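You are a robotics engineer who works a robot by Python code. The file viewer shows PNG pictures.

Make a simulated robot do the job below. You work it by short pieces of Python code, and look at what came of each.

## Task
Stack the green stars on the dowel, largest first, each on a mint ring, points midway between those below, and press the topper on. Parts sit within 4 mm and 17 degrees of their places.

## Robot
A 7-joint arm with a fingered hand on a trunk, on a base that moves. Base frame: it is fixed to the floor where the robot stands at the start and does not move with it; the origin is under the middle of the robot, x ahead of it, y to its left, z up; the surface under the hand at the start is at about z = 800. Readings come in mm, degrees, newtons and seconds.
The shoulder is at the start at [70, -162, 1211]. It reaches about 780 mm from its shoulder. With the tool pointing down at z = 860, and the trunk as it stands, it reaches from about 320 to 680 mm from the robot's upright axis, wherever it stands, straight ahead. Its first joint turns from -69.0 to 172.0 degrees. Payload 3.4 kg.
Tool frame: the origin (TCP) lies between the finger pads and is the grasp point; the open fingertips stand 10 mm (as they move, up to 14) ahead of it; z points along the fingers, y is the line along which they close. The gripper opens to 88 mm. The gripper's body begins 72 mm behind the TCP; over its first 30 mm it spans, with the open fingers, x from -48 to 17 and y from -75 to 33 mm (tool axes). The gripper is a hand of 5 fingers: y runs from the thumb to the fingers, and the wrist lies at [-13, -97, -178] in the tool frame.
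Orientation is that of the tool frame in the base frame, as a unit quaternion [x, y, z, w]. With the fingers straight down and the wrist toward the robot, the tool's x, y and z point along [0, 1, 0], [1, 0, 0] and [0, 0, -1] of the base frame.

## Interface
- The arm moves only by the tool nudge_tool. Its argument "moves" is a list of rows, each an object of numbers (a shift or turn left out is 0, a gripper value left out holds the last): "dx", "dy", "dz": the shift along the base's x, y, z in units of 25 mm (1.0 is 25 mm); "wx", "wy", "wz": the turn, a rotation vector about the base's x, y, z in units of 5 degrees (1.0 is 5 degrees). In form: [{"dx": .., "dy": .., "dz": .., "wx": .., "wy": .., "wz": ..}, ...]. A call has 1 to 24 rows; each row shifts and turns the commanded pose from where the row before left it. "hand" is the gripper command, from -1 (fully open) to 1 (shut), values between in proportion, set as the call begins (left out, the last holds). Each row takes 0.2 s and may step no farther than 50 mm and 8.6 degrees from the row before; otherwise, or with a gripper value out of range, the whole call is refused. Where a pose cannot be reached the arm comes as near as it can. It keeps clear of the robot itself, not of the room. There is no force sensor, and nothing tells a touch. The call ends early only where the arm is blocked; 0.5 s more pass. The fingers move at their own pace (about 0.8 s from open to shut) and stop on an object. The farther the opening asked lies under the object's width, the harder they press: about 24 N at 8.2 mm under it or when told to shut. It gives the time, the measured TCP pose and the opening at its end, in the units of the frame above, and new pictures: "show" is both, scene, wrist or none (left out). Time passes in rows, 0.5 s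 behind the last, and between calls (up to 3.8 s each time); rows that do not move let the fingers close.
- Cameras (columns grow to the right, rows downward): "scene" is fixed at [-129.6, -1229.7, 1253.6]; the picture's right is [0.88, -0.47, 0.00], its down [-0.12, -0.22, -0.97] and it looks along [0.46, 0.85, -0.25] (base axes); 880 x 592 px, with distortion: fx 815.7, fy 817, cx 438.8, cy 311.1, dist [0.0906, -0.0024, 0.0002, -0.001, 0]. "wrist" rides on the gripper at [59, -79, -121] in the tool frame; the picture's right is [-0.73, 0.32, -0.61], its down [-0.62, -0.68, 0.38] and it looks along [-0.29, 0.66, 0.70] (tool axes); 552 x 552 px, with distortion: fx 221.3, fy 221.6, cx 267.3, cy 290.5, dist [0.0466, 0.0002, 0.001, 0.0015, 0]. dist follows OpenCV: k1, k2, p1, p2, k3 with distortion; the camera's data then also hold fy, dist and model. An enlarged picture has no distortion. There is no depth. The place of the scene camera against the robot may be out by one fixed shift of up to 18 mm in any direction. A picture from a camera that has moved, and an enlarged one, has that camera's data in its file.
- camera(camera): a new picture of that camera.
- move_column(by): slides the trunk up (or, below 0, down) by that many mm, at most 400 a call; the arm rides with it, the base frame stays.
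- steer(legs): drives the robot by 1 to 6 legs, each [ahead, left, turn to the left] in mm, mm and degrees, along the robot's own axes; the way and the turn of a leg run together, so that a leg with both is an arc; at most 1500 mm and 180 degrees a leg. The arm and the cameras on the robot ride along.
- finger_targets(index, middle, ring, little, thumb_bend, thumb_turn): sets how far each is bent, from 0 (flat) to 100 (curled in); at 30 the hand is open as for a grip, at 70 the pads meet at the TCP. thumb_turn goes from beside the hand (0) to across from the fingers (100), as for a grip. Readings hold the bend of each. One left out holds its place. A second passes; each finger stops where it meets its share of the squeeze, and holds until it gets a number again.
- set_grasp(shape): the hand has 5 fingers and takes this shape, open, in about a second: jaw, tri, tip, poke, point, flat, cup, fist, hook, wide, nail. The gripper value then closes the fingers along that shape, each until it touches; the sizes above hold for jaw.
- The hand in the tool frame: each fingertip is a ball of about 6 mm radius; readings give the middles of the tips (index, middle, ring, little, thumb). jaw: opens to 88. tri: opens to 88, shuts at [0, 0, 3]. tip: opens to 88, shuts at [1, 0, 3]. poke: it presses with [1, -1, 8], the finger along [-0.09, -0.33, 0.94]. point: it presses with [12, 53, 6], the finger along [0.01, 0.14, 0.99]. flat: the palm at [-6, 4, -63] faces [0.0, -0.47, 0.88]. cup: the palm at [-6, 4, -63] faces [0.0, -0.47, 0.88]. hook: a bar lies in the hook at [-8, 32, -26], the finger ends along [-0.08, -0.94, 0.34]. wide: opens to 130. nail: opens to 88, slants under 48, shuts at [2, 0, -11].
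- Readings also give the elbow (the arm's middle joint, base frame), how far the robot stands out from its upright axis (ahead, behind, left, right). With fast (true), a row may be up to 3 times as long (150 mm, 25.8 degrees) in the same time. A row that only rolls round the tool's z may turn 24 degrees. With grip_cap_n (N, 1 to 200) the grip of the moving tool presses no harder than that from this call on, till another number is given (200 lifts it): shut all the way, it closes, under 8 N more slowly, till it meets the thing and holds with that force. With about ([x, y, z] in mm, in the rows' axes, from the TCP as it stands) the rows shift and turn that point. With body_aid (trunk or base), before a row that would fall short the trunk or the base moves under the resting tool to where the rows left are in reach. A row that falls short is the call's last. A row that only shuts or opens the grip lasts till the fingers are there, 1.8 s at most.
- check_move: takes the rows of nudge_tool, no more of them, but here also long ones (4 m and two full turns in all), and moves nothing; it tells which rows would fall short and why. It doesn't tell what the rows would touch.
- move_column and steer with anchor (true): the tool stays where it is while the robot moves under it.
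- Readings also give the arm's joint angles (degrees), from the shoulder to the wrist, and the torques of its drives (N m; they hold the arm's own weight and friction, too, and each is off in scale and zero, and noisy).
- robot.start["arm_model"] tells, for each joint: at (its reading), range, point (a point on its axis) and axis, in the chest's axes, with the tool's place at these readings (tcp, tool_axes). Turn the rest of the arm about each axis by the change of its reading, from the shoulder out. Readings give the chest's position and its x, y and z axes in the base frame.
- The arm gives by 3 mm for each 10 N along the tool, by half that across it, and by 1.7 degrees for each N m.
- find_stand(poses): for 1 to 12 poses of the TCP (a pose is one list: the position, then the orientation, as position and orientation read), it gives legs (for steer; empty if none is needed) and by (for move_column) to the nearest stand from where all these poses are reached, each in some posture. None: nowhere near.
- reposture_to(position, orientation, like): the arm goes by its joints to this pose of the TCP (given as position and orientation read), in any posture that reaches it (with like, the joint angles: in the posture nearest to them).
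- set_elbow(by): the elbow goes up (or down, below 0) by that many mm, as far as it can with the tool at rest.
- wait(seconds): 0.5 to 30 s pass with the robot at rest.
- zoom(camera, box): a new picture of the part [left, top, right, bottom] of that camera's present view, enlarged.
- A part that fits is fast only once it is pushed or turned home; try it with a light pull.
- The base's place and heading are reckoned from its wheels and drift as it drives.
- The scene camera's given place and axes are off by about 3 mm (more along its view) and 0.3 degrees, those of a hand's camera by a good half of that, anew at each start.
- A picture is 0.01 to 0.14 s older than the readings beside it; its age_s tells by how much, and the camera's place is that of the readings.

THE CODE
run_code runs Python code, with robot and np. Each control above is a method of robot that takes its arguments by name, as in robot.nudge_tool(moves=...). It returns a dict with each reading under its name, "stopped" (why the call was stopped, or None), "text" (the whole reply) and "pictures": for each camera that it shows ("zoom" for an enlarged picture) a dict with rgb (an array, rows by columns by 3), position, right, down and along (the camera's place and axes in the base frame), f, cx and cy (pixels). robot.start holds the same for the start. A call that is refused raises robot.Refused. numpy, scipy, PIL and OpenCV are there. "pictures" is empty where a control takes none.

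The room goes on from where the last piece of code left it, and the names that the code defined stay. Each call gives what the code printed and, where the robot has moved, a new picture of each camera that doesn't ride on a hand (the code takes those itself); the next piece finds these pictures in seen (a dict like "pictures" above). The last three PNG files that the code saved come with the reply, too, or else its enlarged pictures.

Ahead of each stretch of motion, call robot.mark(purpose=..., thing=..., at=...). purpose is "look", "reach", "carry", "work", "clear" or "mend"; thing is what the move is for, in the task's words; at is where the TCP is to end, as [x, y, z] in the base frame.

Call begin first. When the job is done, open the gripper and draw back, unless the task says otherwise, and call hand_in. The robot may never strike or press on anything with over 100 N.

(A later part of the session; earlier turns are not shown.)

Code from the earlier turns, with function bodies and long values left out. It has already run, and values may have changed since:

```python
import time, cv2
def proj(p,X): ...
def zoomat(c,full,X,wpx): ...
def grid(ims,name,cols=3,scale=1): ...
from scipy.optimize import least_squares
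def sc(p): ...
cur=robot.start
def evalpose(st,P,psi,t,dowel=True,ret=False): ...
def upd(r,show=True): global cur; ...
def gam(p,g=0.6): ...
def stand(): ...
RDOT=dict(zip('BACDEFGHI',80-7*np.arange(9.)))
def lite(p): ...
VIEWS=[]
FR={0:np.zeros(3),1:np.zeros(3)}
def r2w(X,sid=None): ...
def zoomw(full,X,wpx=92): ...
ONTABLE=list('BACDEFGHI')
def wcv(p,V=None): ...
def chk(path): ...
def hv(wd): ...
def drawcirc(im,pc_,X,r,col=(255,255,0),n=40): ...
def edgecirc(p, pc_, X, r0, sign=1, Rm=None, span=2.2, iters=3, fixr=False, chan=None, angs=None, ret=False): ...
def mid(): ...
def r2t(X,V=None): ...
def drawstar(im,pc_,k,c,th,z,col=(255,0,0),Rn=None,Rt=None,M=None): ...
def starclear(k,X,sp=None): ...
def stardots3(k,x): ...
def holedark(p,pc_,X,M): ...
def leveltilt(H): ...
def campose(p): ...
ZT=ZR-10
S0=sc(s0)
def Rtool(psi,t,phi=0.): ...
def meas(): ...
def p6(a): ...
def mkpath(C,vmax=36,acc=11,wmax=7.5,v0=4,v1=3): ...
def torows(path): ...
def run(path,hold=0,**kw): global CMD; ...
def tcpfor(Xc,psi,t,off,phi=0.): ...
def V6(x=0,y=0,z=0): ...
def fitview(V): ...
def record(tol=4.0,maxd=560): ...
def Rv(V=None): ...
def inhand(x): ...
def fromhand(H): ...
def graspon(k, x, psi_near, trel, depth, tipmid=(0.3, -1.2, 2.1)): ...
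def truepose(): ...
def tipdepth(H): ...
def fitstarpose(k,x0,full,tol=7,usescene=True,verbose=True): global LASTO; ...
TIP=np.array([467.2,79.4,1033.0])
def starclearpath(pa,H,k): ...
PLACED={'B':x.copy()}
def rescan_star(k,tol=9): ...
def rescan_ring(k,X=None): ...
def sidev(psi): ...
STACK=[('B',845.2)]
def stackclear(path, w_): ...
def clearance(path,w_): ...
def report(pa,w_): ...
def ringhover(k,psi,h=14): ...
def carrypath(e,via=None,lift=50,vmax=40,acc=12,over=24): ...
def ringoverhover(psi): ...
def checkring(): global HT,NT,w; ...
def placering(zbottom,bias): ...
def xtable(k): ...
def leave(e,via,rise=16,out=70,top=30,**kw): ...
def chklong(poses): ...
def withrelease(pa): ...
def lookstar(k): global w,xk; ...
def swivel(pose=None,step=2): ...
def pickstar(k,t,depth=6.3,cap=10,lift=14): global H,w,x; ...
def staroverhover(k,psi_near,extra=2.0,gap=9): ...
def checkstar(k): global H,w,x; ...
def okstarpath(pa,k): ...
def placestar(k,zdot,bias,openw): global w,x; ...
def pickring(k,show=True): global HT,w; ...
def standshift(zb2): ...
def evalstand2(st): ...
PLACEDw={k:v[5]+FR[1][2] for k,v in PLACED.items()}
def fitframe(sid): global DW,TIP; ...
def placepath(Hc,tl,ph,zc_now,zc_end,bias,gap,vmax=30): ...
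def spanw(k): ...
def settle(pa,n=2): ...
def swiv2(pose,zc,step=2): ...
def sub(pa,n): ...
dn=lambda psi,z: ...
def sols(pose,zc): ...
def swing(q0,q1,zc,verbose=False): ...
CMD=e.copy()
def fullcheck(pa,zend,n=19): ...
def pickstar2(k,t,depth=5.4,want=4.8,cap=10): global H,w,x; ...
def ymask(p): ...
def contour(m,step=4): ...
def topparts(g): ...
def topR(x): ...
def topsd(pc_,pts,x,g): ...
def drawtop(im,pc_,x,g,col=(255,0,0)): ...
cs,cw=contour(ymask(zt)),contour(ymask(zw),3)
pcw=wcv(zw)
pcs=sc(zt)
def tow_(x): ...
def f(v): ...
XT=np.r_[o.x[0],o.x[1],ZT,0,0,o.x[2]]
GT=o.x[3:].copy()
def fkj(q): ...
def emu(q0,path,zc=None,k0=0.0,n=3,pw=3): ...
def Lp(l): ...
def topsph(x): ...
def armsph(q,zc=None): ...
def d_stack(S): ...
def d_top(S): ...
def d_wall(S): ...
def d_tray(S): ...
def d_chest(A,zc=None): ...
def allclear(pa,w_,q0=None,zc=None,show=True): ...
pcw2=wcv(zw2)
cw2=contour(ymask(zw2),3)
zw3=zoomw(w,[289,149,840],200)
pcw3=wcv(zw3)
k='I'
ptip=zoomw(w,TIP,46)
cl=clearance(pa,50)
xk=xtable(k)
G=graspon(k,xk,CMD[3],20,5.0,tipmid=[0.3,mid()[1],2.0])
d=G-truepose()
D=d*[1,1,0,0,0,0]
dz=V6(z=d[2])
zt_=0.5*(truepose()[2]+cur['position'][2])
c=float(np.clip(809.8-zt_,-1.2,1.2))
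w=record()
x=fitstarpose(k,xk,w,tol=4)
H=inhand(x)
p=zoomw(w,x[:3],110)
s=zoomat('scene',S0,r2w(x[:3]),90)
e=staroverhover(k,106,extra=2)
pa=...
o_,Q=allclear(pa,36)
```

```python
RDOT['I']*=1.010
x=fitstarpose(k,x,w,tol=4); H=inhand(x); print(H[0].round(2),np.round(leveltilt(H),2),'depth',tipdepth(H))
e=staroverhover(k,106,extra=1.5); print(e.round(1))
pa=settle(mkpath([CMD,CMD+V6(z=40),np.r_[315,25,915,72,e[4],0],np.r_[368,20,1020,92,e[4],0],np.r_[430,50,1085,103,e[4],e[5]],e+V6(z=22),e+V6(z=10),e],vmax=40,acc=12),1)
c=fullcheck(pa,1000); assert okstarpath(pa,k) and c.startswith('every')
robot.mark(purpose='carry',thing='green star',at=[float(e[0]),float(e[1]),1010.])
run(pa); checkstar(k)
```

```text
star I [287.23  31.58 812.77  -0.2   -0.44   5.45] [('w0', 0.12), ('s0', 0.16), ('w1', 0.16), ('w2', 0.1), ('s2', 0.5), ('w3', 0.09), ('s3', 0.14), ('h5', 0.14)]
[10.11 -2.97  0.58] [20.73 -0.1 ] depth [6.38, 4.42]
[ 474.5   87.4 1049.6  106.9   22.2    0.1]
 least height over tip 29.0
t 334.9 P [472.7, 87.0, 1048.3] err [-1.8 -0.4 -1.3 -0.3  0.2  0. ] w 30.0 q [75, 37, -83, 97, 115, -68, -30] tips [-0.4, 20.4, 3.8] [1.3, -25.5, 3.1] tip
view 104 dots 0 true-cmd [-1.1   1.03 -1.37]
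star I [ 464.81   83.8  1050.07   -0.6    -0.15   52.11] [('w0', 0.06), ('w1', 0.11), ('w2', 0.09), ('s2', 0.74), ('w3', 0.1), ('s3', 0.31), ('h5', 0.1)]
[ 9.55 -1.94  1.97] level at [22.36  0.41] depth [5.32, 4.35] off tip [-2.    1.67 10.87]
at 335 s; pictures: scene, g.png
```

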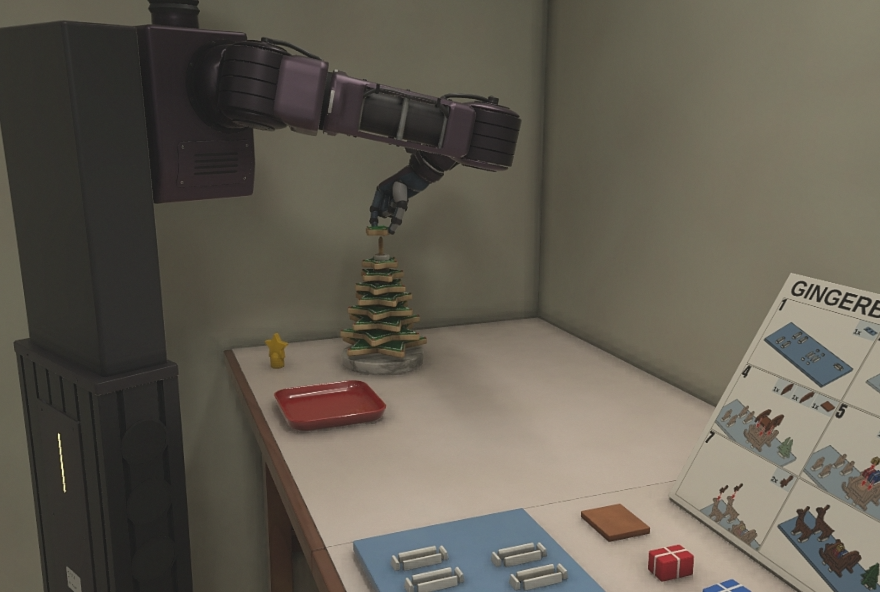

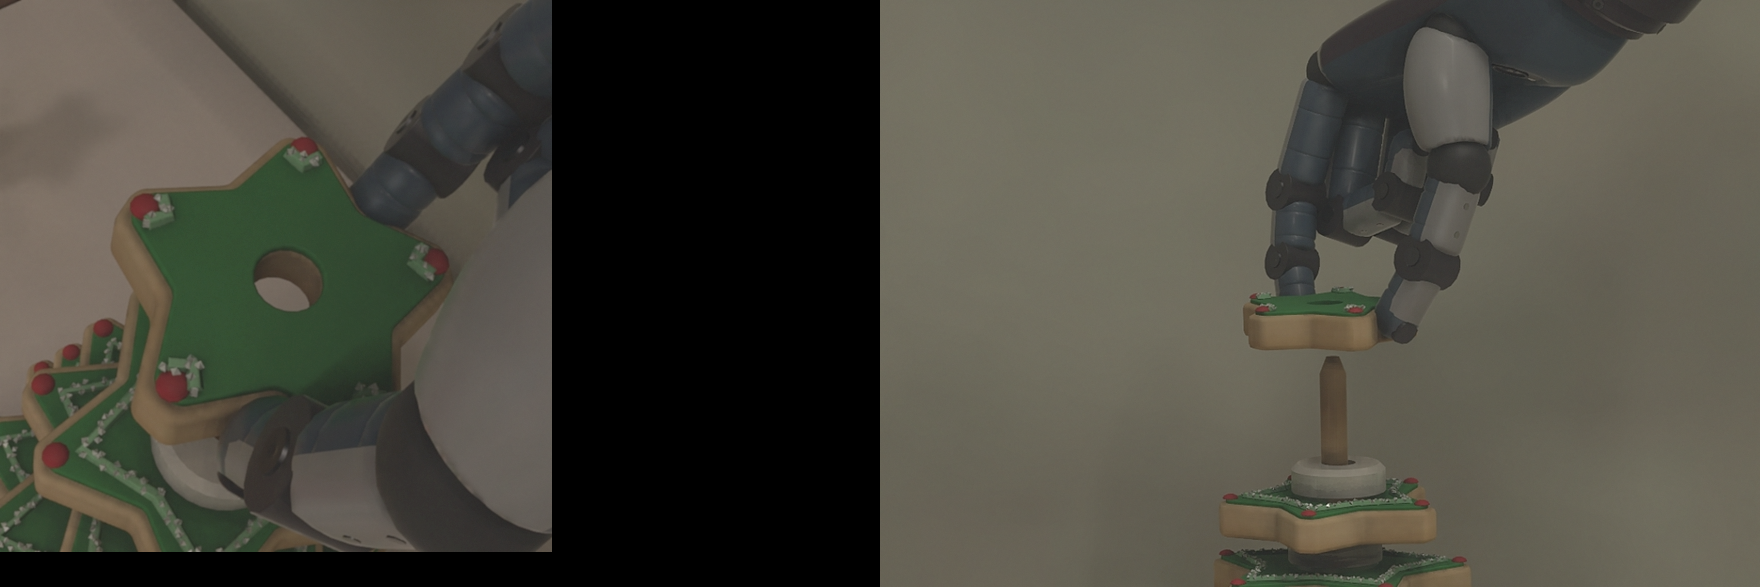

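```python
c=chk([CMD,CMD-V6(z=20),CMD-V6(z=42)]); print(c); assert c.startswith('every')
placestar('I',1013.0,[-0.8,0.9,-0.7],spanw('I')+20)
PLACEDw['I']=PLACED['I'][5]+FR[2][2]; print(STACK,{k:round(v[5]%72,1) for k,v in PLACED.items()})
```

```text
every row is in reach
9 [ 1.7 -1.6 -0.7  0.   0.1 -0.5] every row is in reach
t 336.8 P [475.0, 84.1, 1012.5] err [-1.2 -1.7  0.6 -0.3  0.  -0.2] w 30.1 q [70, 36, -83, 94, 113, -66, -34] tips [-0.4, 20.4, 3.8] [-0.3, -24.1, 2.4] tip
view 105 dots 0 true-cmd [-1.25 -0.02  0.22]
star I [ 466.48   81.41 1013.98    0.15    0.43   51.64] [('w0', 0.12), ('w1', 0.13), ('w2', 0.09), ('s2', 0.86), ('w3', 0.1), ('s3', 0.3), ('h5', 0.07)]
t 338.2 P [474.8, 84.0, 1012.5] err [-1.4 -1.8  0.6 -0.2  0.1 -0.1] w 58.3 q [70, 37, -83, 94, 113, -66, -34] tips [0.5, 34.1, 3.9] [0.0, -34.5, 2.7] tip
view 106 dots 0 true-cmd [-1.41 -0.09  0.2 ]
star I [ 466.21   81.26 1013.43    0.48    0.39   51.68] [('w0', 0.07), ('w1', 0.07), ('w2', 0.07), ('s2', 0.91), ('w3', 0.05), ('s3', 0.39), ('h5', 0.11)]
turn from the one below 35.3 pitch 21.54
[('B', 845.2), ('A', 866.2014743074709), ('C', 887.4950385464415), ('D', 908.6194835577269), ('E', 929.4877908926438), ('F', 950.421008493196), ('G', 970.9691692361365), ('H', 991.8861964484413), ('I', 1013.4255589763466)] {'B': np.float64(55.0), 'A': np.float64(18.0), 'C': np.float64(54.0), 'D': np.float64(17.6), 'E': np.float64(53.6), 'F': np.float64(17.6), 'G': np.float64(53.7), 'H': np.float64(16.4), 'I': np.float64(51.7)}
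at 338 s; pictures: scene, g.png
```

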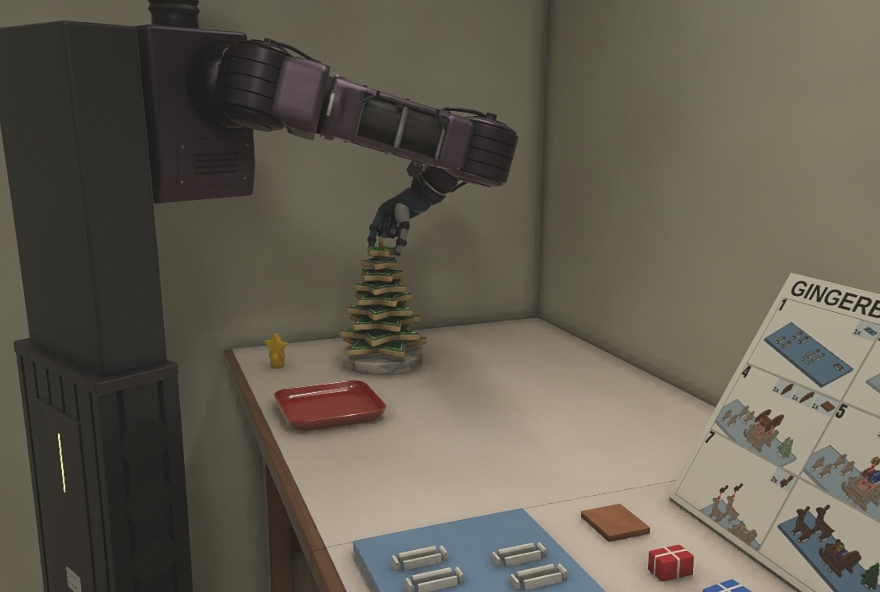

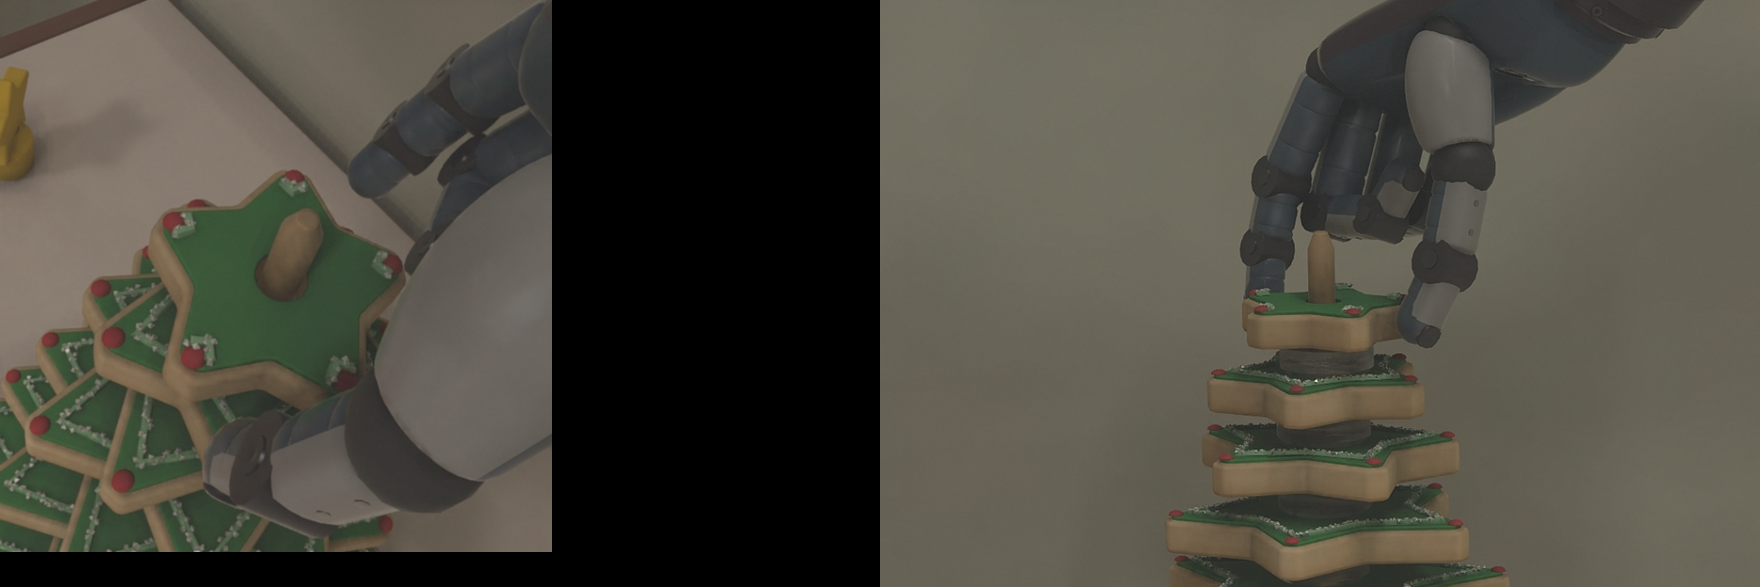

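```python
cw3=contour(ymask(zw3),3); cw3=cw3[cw3[:,1]<548]
def f(v):
    x=np.r_[v[0],v[1],ZT,0,0,v[2]]; g=v[3:12]; n=v[12:].reshape(3,3); sh=lambda d:x+np.r_[d,0,0,0]
    return np.r_[topsd(pcs,cs,tow_(x),g)/6.6,topsd(pcw,cw,sh(n[0]),g)/4.,topsd(pcw2,cw2,sh(n[1]),g)/6.,topsd(pcw3,cw3,sh(n[2]),g)/6.,n.ravel()*1.0,(g[1]-18.2)*5,(g[2]-5)*3,(g[3]-28)*3]
o=least_squares(f,np.r_[XT[[0,1,5]],GT,np.zeros(9)],loss='soft_l1',f_scale=0.3); print(o.x.round(2),np.abs(o.fun).mean())
XT=np.r_[o.x[0],o.x[1],ZT,0,0,o.x[2]]; GT=o.x[3:12].copy()
w=record(); p=zoomw(w,TIP,46); s=zoomat('scene',S0,r2w(TIP)-[0,0,8],37)
a=gam(p,0.7).copy(); drawcirc(a,wcv(p),TIP,2.1); b=gam(s,0.7).copy(); drawcirc(b,sc(s),r2w(TIP),2.1); drawcirc(b,sc(s),r2w(TIP)-[0,0,12],4); grid([a,b],'g.png',2)
print(edgecirc(p,wcv(p),TIP,2.1,span=2))
def toppose(psi,t,hp=38.,off=(-1,0,2.5),X=None):
    X=XT if X is None else X
    return np.r_[tcpfor(X[:3]+[0,0,hp],psi,t,off),psi,t,0]
for psi,t in ((34,20),(34,15),(34,10),(34,5),(40,10),(40,5)):
    P=toppose(psi,t); e=P+V6(z=44)
    pa=mkpath([CMD,CMD+V6(z=28),np.r_[468,90,1062,105,22,0],np.r_[410,135,1050,92,24,0],np.r_[325,152,945,58,t+6,0],e+V6(z=16),e],v0=2)
    o_,Q=allclear(np.vstack([pa,P]),58,show=False); print(psi,t,len(pa),'min',o_[3:].min(0).round(),Q[-1].round(),chklong(list(pa)+[P-V6(z=3)])[:70])
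```

```text
[290.04 151.99  34.47  11.69  18.95   5.    28.    36.75  24.2   12.87   9.06   0.82  -2.32  -2.15  -1.13  -1.17  -3.31   0.8   -1.16  -2.66   0.08] 0.14598251602118242
view 107 dots 0 true-cmd [-1.41 -0.09  0.2 ]
(array([ 466.20366092,   83.71226317, 1033.        ]), np.float64(3.1759246564187027), 0.4305555555555556)
34 20 16 min [ 17.  90.   3.  91. 136.  63.   1.] [ 25.  24. -94. 120. -11. -71.  91.] every row is in reach
34 15 16 min [ 17.  97.   2.  91. 137.  55.  -6.] [ 28.  21. -98. 119. -11. -78.  91.] every row is in reach
34 10 16 min [ 17. 102.  -0.  91. 140.  49. -12.] [  31.   17. -101.  119.   -9.  -85.   92.] row 16 (row 16: joint 3, 6 at its end (1 is at the shoulder); short by
34 5 16 min [ 17. 106.  -2.  91. 143.  43. -18.] [  34.   14. -104.  117.   -8.  -91.   92.] row 15, 16 (row 15: joint 2, 3, 6 at its end (1 is at the shoulder); s
40 10 15 min [ 17. 101.  -0.  91. 146.  55.  -8.] [  33.   19. -102.  119.   -7.  -80.   87.] every row is in reach
40 5 15 min [ 17. 106.  -2.  91. 149.  47. -14.] [  35.   15. -105.  118.   -6.  -86.   88.] every row is in reach
at 338 s; pictures: scene, g.png
```

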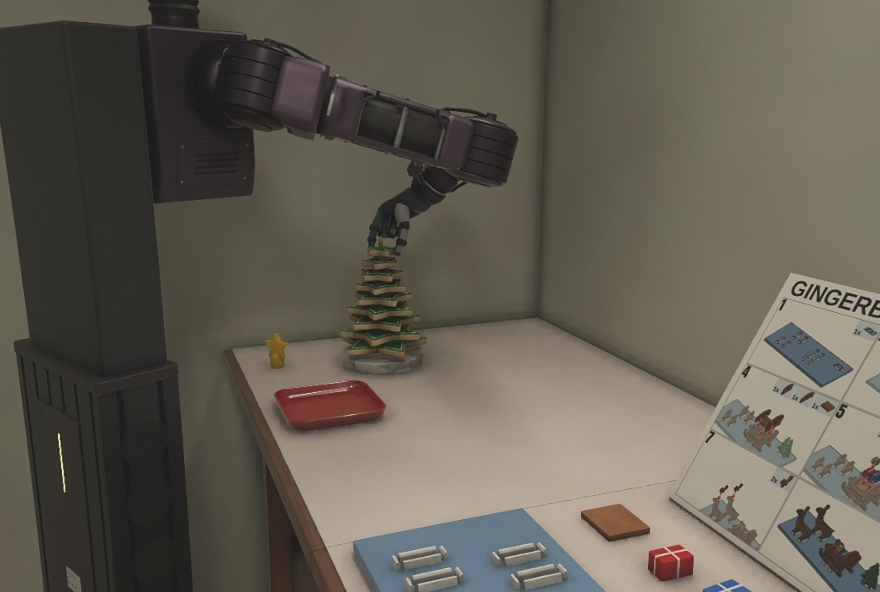

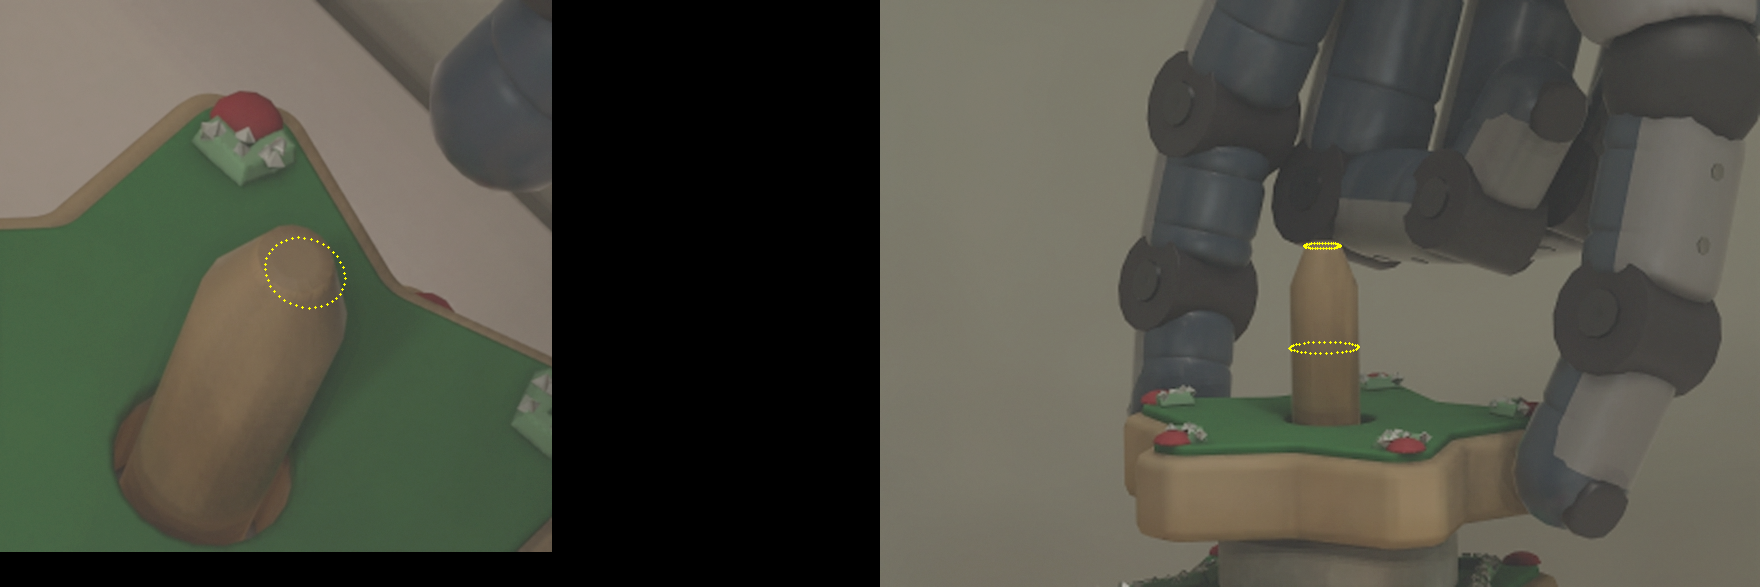

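```python
XT=np.r_[288.9,149.1,ZT,0,0,34.4]; GT=np.array([11.7,18.5,5,28,37.6,24.1,12.9,9.0,0.85])
P=toppose(36,17,hp=37.5); e=P+V6(z=44)
pa=mkpath([CMD,CMD+V6(z=28),np.r_[468,90,1062,105,22,0],np.r_[410,135,1050,92,24,0],np.r_[325,152,945,58,23,0],e+V6(z=16),e],v0=2)
o_,Q=allclear(pa,58); c=chklong(list(pa)+[P-V6(z=3)]); cl=clearance(pa,58); print(c,cl[:30].round().astype(int).tolist())
assert c.startswith('every') and cl.min()>7 and o_[3:,:4].min()>9
robot.mark(purpose='reach',thing='topper',at=[float(a) for a in P[:3]])
run(pa)
r=robot.set_grasp(shape='tri'); upd(r); print(r['fingertips'],r['bend'])
w=record(); zw=zoomw(w,XT[:3]+[0,0,35],130); a=gam(zw,0.7).copy(); drawtop(a,wcv(zw),XT,GT)
grid([a,gam(zoomat('scene',S0,[289,149,870],147),0.8)],'g.png',2)
```

```text
hand-stack [1, 1, 12, 18, 23, 31, 37, 37, 34, 42, 50, 56, 62, 66, 68, 67]
 arm-stack  [99, 99, 99, 99, 99, 99, 99, 97, 94, 97, 99, 99, 99, 99, 99, 99]
 topper     [99, 99, 99, 99, 99, 99, 99, 99, 99, 96, 74, 57, 45, 38, 32, 29]
 wall       [99, 99, 99, 99, 99, 99, 95, 92, 91, 92, 94, 97, 99, 99, 99, 99]
 tray       [99, 99, 99, 99, 99, 99, 99, 99, 99, 99, 99, 99, 99, 99, 99, 99]
 chest      [99, 99, 99, 99, 99, 99, 99, 99, 99, 99, 91, 80, 66, 59, 60, 63]
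 joint      [14, 14, 13, 16, 24, 29, 24, 19, 15, 12, 11, 9, 3, 0, -1, -1]
 q [ 30.  22. -95. 128.  -6. -82.  87.]
every row is in reach [15, 15, 15, 15, 16, 16, 17, 19, 21, 20, 17, 16, 17, 14, 14, 17, 23, 28, 33, 38, 44, 47, 49, 46, 43, 40, 38, 37, 37, 38]
t 341.7 P [288.1, 147.0, 885.1] err [-0.7 -2.3 -0.1 -0.   0.   0. ] w 58.3 q [14, 22, -79, 128, -10, -79, 71] tips [0.5, 34.1, 3.9] [0.0, -34.5, 2.7] tip
stopped: None | P [287.9, 146.9, 885.5] w 81.8 q [14.0, 21.8, -79.4, 128.3, -9.6, -79.3, 70.9] elb [294.0, -214.2, 994.5] t 342.6
[[6.7, 48.7, 2.1], [-7.6, 46.7, 3.9], [-20.4, -6.0, -47.2], [-29.7, -7.2, -52.1], [0.2, -50.2, 1.3]] [30.0, 34.0, 95.0, 96.0, 33.0, 98.0]
view 108 dots 0 true-cmd [-1.07 -1.55 -0.49]
at 343 s; pictures: scene, g.png
```

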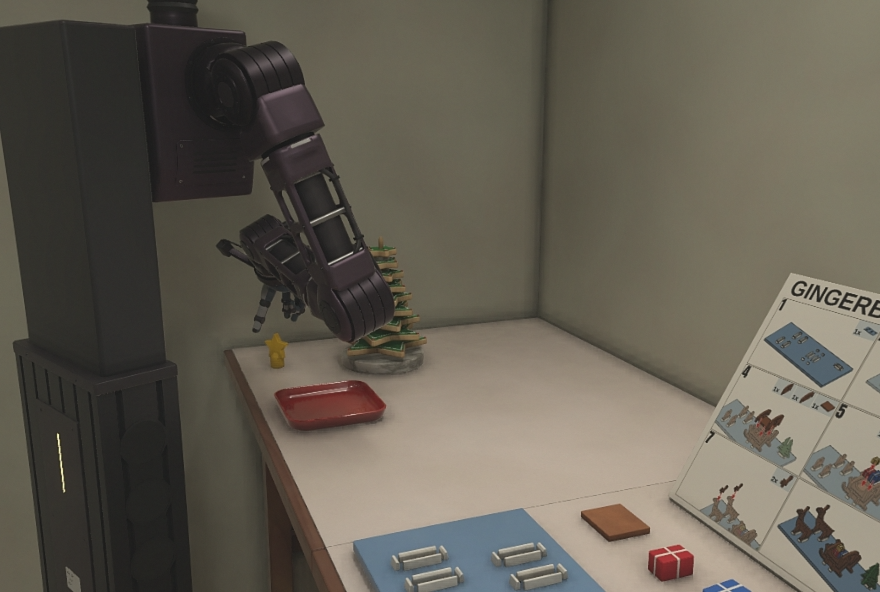

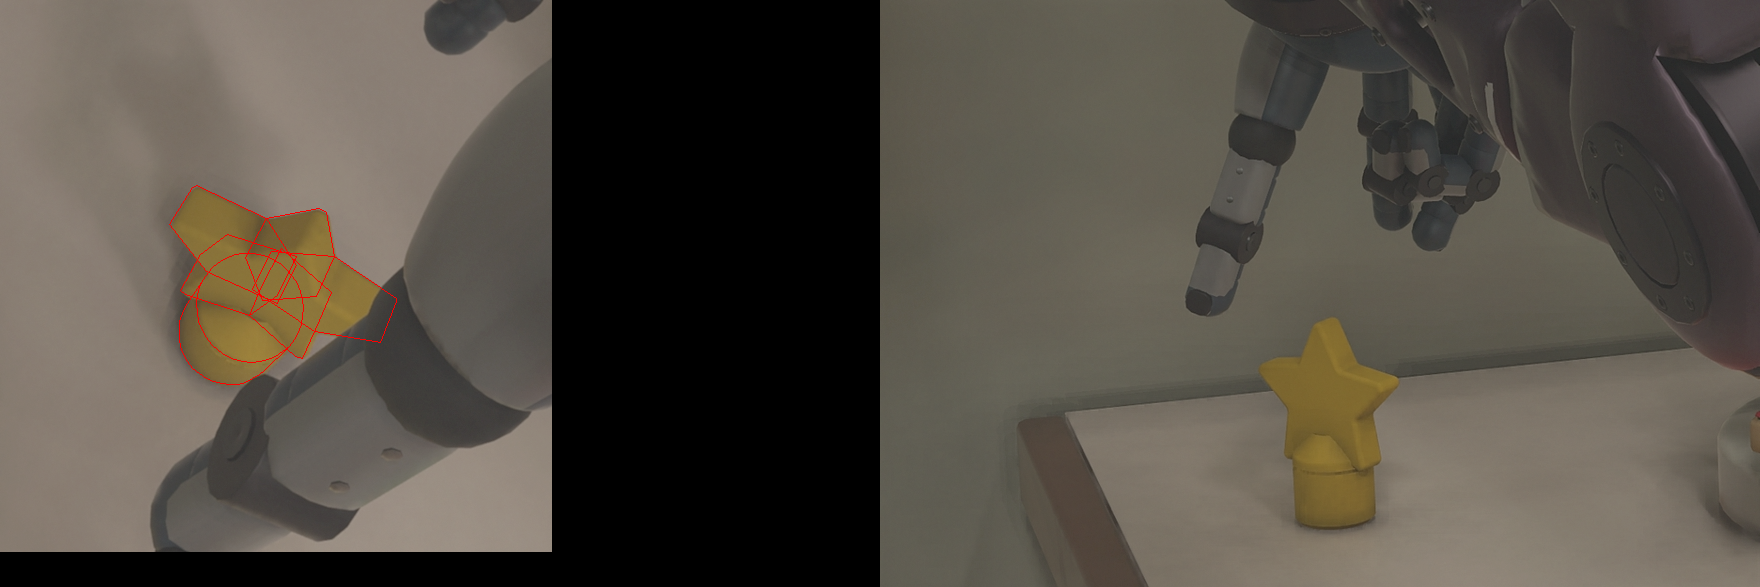

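```python
from scipy.ndimage import map_coordinates
def yedge(p,step=4):
    a=cv2.GaussianBlur(p['rgb'].astype(float),(0,0),1.2); s=(a[...,1]-a[...,2])/(a[...,1]+1)
    m=((s>0.56)&(a[...,0]>a[...,1]*1.05)&(a[...,0]<a[...,1]*1.7)).astype(np.uint8); m=cv2.morphologyEx(m,cv2.MORPH_OPEN,np.ones((5,5),np.uint8))
    out=[]; yb=a[...,1]-a[...,2]
    for c in cv2.findContours(m,cv2.RETR_EXTERNAL,cv2.CHAIN_APPROX_NONE)[0]:
        if cv2.contourArea(c)<400: continue
        c=c[:,0].astype(float); T=np.roll(c,-4,0)-np.roll(c,4,0); T/=np.linalg.norm(T,axis=1,keepdims=True)+1e-9; N=np.c_[-T[:,1],T[:,0]]
        for u,n in list(zip(c,N))[::step]:
            if min(u)<8 or u[0]>m.shape[1]-8 or u[1]>m.shape[0]-8: continue
            ts=np.arange(-5,5.01,0.25); v=map_coordinates(yb,(u+ts[:,None]*n)[:,::-1].T,order=1); g=np.abs(np.gradient(v)); g=np.maximum(g-0.5*g.max(),0); out.append(u+n*(g@ts)/g.sum())
    return np.array(out)
def fittop(x0,full,show='g.png',prior=(3,3,3,6,6,6),scene=True):
    Xc=x0[:3]+topR(x0)@[0,0,30]; zw=zoomw(full,Xc,130); pw=wcv(zw); ew=yedge(zw,3)
    zs=zoomat('scene',S0,r2w(Xc),80); ps=sc(zs); es=yedge(zs)
    kw=np.linalg.norm(proj(pw,Xc+pw['right'])-proj(pw,Xc)) if 0 else 6.0
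    x=x0.copy(); 
    for tol in (3.5,1.6,0.8):
        rw=topsd(pw,ew,x,GT)/kw; okw=np.abs(rw)<tol; rs=topsd(ps,es,tow_(x),GT)/6.1 if len(es) else np.zeros(0); oks=np.abs(rs)<tol
        def f(v):
            out=[topsd(pw,ew[okw],v[:6],GT)/kw,(v[:6]-x0)/prior*0.3,v[6:]*1.0]
            if scene and oks.sum()>10: out.append(topsd(ps,es[oks],tow_(v[:6]+np.r_[v[6:],0,0,0]),GT)/6.1)
            return np.concatenate(out)
        o=least_squares(f,np.r_[x,0,0,0],loss='cauchy',f_scale=0.25,diff_step=None); x=o.x[:6]; dsx=o.x[6:]
    a=gam(zw,0.7).copy(); drawtop(a,pw,x,GT); b=gam(zs,0.7).copy(); drawtop(b,ps,tow_(x+np.r_[dsx,0,0,0]),GT)
    for im,E_,ok in((a,ew,okw),(b,es,oks)):
        for u in E_[ok]: cv2.circle(im,(int(round(u[0])),int(round(u[1]))),1,(0,255,255),-1)
    if show: grid([a,b],show,2)
    print('topper',x.round(2),'scene sees it shifted by',dsx.round(2),'points',okw.sum(),oks.sum()); return x,dsx
xt,dsx=fittop(XT,w,'h.png',prior=(3,3,0.3,0.1,0.1,3))
P=toppose(36,17,hp=37.5,off=(-0.2,-0.6,2.7),X=np.r_[xt[:2],ZT]); d=P-truepose(); d[3:]=0; d[:3]+=np.array([0,0,0]); print(d.round(2))
assert np.abs(d[:2]).max()<4
pa=mkpath([CMD,CMD+d*[1,1,0.35,0,0,0],CMD+d],acc=6,v0=3,v1=2); assert chk(pa).startswith('every')
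run(pa,hand=hv(28),grip_cap_n=7); print(cur['fingertips'])
w=record(); xt,dsx=fittop(xt,w,prior=(3,3,0.5,0.1,0.1,3)); print('star centre in tool',r2t(xt[:3]+[0,0,37.5]).round(2))
```

```text
topper [288.99 148.62 801.2    0.04   0.    34.47] scene sees it shifted by [0.05 0.02 0.14] points 113 174
[  2.13   0.76 -43.55   0.     0.     0.  ]
t 348.5 P [290.1, 149.3, 842.4] err [-0.8 -0.7  0.7 -0.   0.1 -0.2] w 27.4 q [12, 22, -80, 120, -12, -70, 73] tips [6.7, 19.4, 3.0] [-0.2, -19.6, 2.0] tri
[[6.7, 19.4, 3.0], [-6.8, 20.0, 2.8], [-20.5, -6.0, -45.5], [-29.7, -7.2, -52.1], [-0.2, -19.6, 2.0]]
view 109 dots 0 true-cmd [-0.31 -1.   -0.12]
topper [288.82 148.02 803.38   0.04  -0.    33.96] scene sees it shifted by [-0.16  0.03 -0.01] points 20 54
star centre in tool [ 0.02 -2.03  0.68]
at 349 s; pictures: scene, h.png, g.png
```

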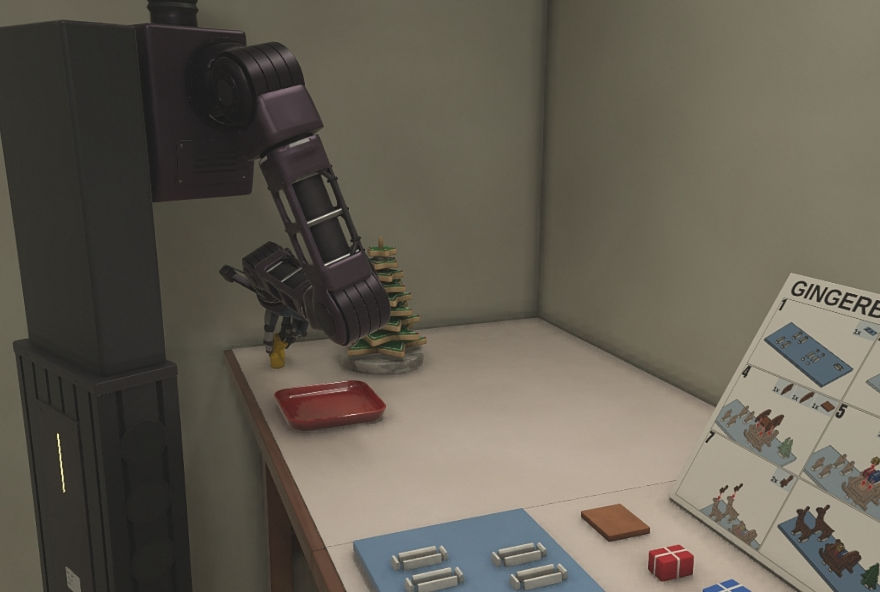

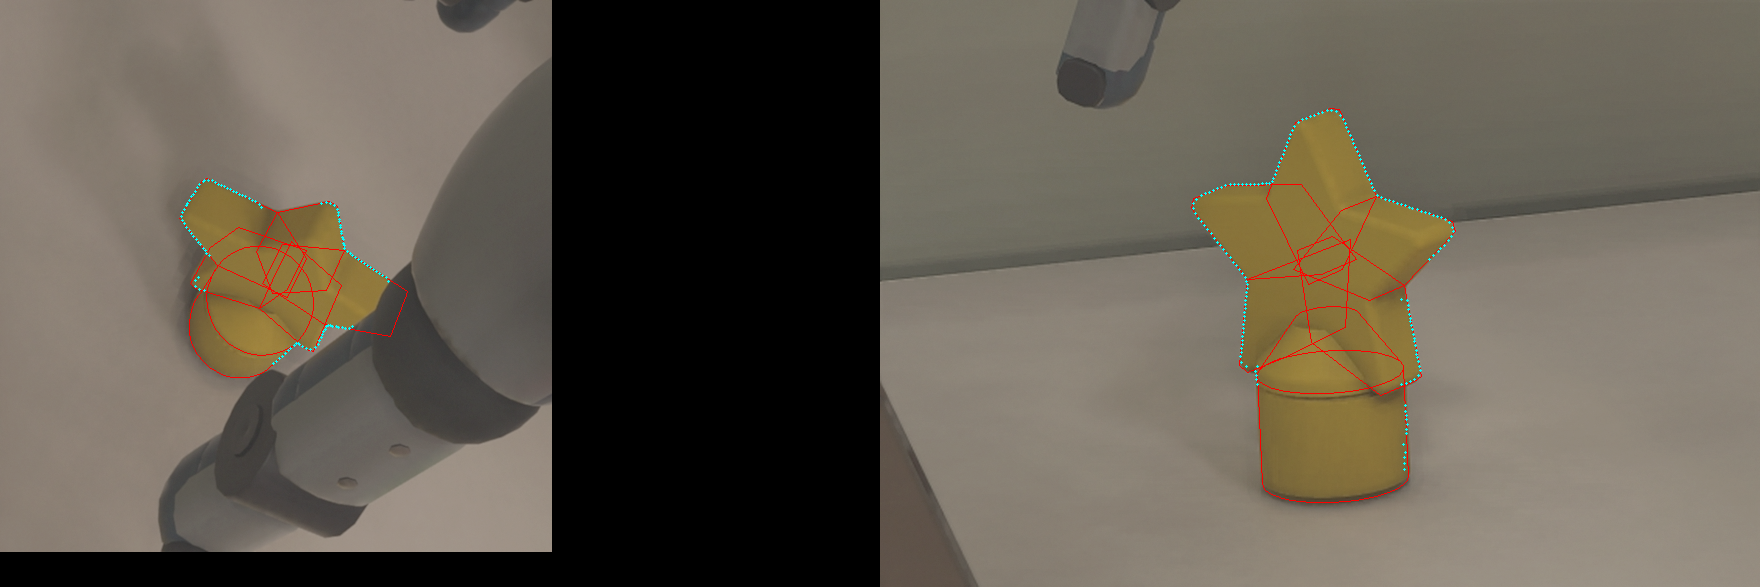

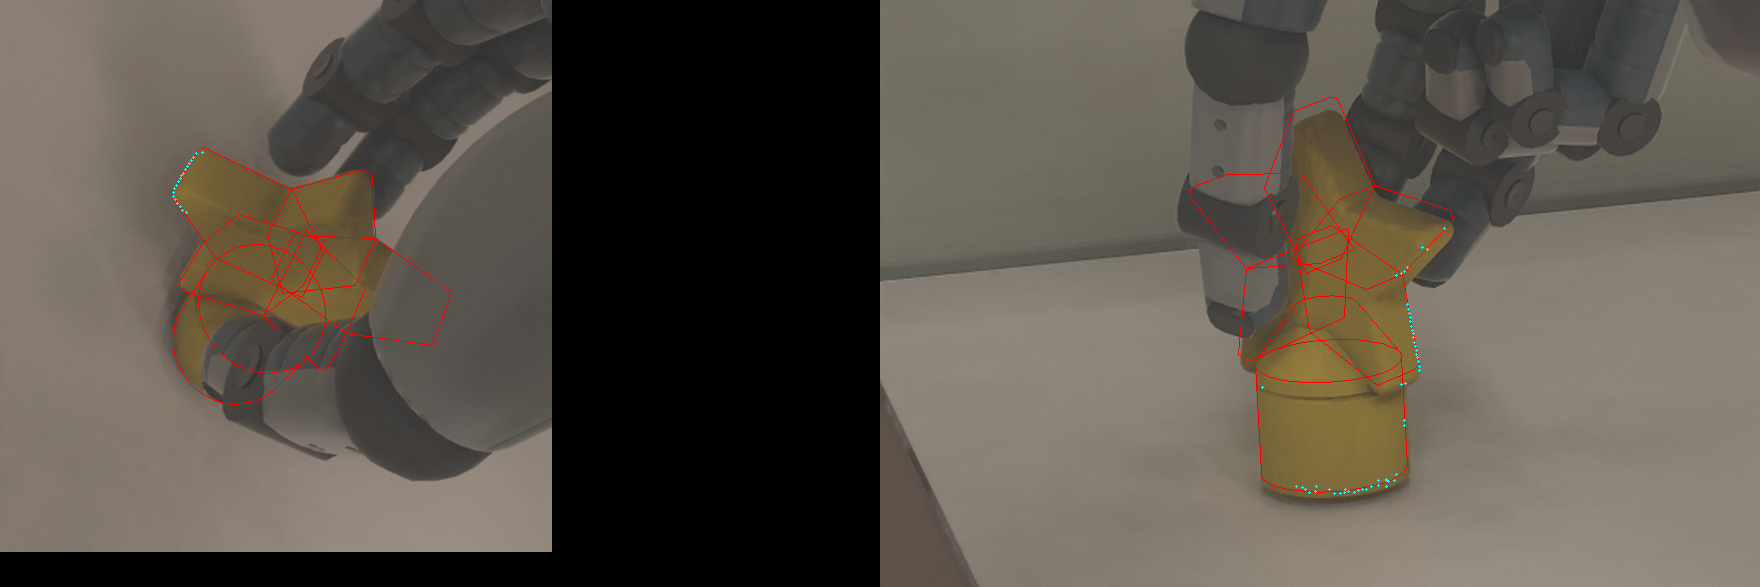

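```python
Xc=XT[:3]+[0,0,30]; zw=zoomw(w,Xc,130); zs=zoomat('scene',S0,r2w(Xc),80)
def sch(p): a=cv2.GaussianBlur(p['rgb'].astype(float),(0,0),1.2); return a,(a[...,1]-a[...,2])/(a[...,1]+1)
for p,pts in ((zw,[(220,190),(330,200),(330,290),(200,330),(100,200),(310,150),(450,300)]),(zs,[(440,150),(520,230),(450,440),(430,280),(600,450),(200,150)])):
    a,s=sch(p); print([(a[v,u].round().astype(int).tolist(),round(s[v,u],2)) for u,v in pts])
st_=zoomat('scene',S0,r2w(TIP)-[0,0,15],80); a,s3=sch(st_)
grid([np.repeat((np.clip(sch(p)[1],0,1)*255).astype(np.uint8)[...,None],3,2) for p in (zw,zs)],'g.png',2)
```

```text
[([79, 61, 28], np.float64(0.54)), ([81, 63, 29], np.float64(0.53)), ([86, 66, 29], np.float64(0.55)), ([78, 60, 29], np.float64(0.5)), ([98, 86, 75], np.float64(0.13)), ([35, 34, 31], np.float64(0.07)), ([57, 53, 47], np.float64(0.11))]
[([61, 48, 27], np.float64(0.42)), ([84, 67, 31], np.float64(0.53)), ([100, 78, 32], np.float64(0.59)), ([87, 66, 29], np.float64(0.56)), ([100, 92, 79], np.float64(0.14)), ([79, 75, 63], np.float64(0.16))]
at 349 s; pictures: g.png
```

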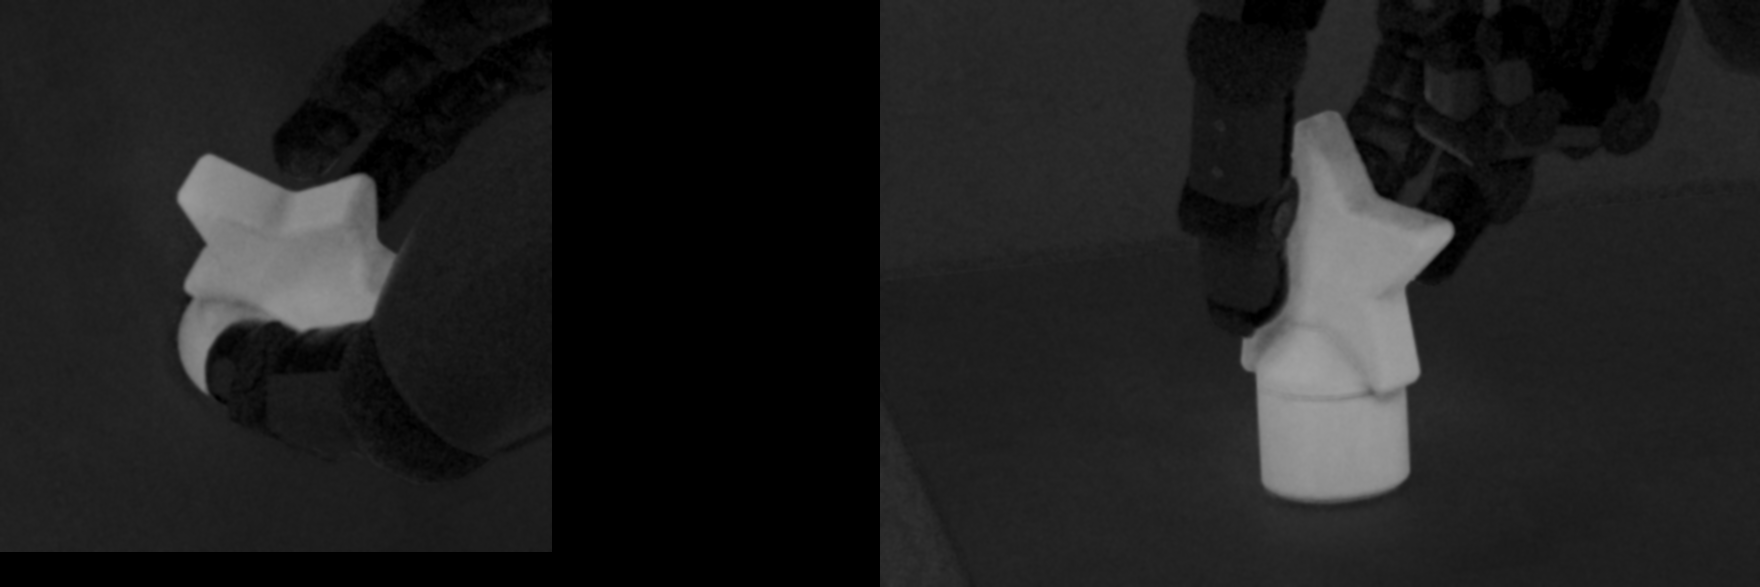

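```python
YTH=0.31
def yedge(p,step=4):
    a,s=sch(p)
    m=((s>YTH)&(a[...,0]>a[...,1]*1.1)&(a[...,0]<a[...,1]*1.6)).astype(np.uint8); m=cv2.morphologyEx(m,cv2.MORPH_OPEN,np.ones((5,5),np.uint8))
    out=[]; yb=a[...,1]-a[...,2]
    for c in cv2.findContours(m,cv2.RETR_EXTERNAL,cv2.CHAIN_APPROX_NONE)[0]:
        if cv2.contourArea(c)<300: continue
        c=c[:,0].astype(float); T=np.roll(c,-4,0)-np.roll(c,4,0); T/=np.linalg.norm(T,axis=1,keepdims=True)+1e-9; N=np.c_[-T[:,1],T[:,0]]
        for u,n in list(zip(c,N))[::step]:
            if min(u)<8 or u[0]>m.shape[1]-8 or u[1]>m.shape[0]-8: continue
            ts=np.arange(-4,4.01,0.25); v=map_coordinates(yb,(u+ts[:,None]*n)[:,::-1].T,order=1); g=np.abs(np.gradient(v)); g=np.maximum(g-0.5*g.max(),0); out.append(u+n*(g@ts)/g.sum())
    return np.array(out)
xt,dsx=fittop(np.r_[289,148.6,ZT,0,0,34.4],w,'h.png',prior=(3,3,2,0.1,0.1,3)); c0=r2t(xt[:3]+[0,0,37.5]); print('star centre in tool',c0.round(2))
assert abs(c0[0])<2 and abs(c0[1])<3 and abs(c0[2]-2.7)<2.5
dd=Rv()@np.array([0,c0[1]+0.2,0]); print(dd)
if np.linalg.norm(dd)>0.8: run([CMD,CMD+V6(*dd)],hold=6,hand=1)
else: run([CMD],hold=1,hand=1)
print(cur['fingertips'])
w=record(); xt,dsx=fittop(xt,w); print('star centre in tool',r2t(xt[:3]+topR(xt)@[0,0,37.5]).round(2))
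```

```text
topper [289.79 149.01 801.86   0.44  -0.12  34.9 ] scene sees it shifted by [-0.44  0.11 -0.53] points 163 142
star centre in tool [-0.21 -0.67  2.2 ]
[-0.37690462 -0.2746388  -0.0006798 ]
t 350.1 P [290.2, 149.2, 842.5] err [-0.7 -0.8  0.8 -0.  -0.  -0.1] w 6.3 q [12, 22, -80, 120, -12, -70, 73] tips [7.2, 9.8, 2.9] [0.5, -11.4, 1.4] tri
[[7.2, 9.8, 2.9], [-6.5, 7.2, 3.1], [-20.4, -6.3, -47.7], [-31.5, -7.3, -52.9], [0.5, -11.4, 1.4]]
view 110 dots 0 true-cmd [-0.24 -1.07 -0.01]
topper [288.18 148.09 802.8   -0.15   0.53  30.34] scene sees it shifted by [-0.41 -0.01 -0.47] points 197 160
star centre in tool [ 0.21 -2.18  1.46]
at 350 s; pictures: scene, h.png, g.png
```

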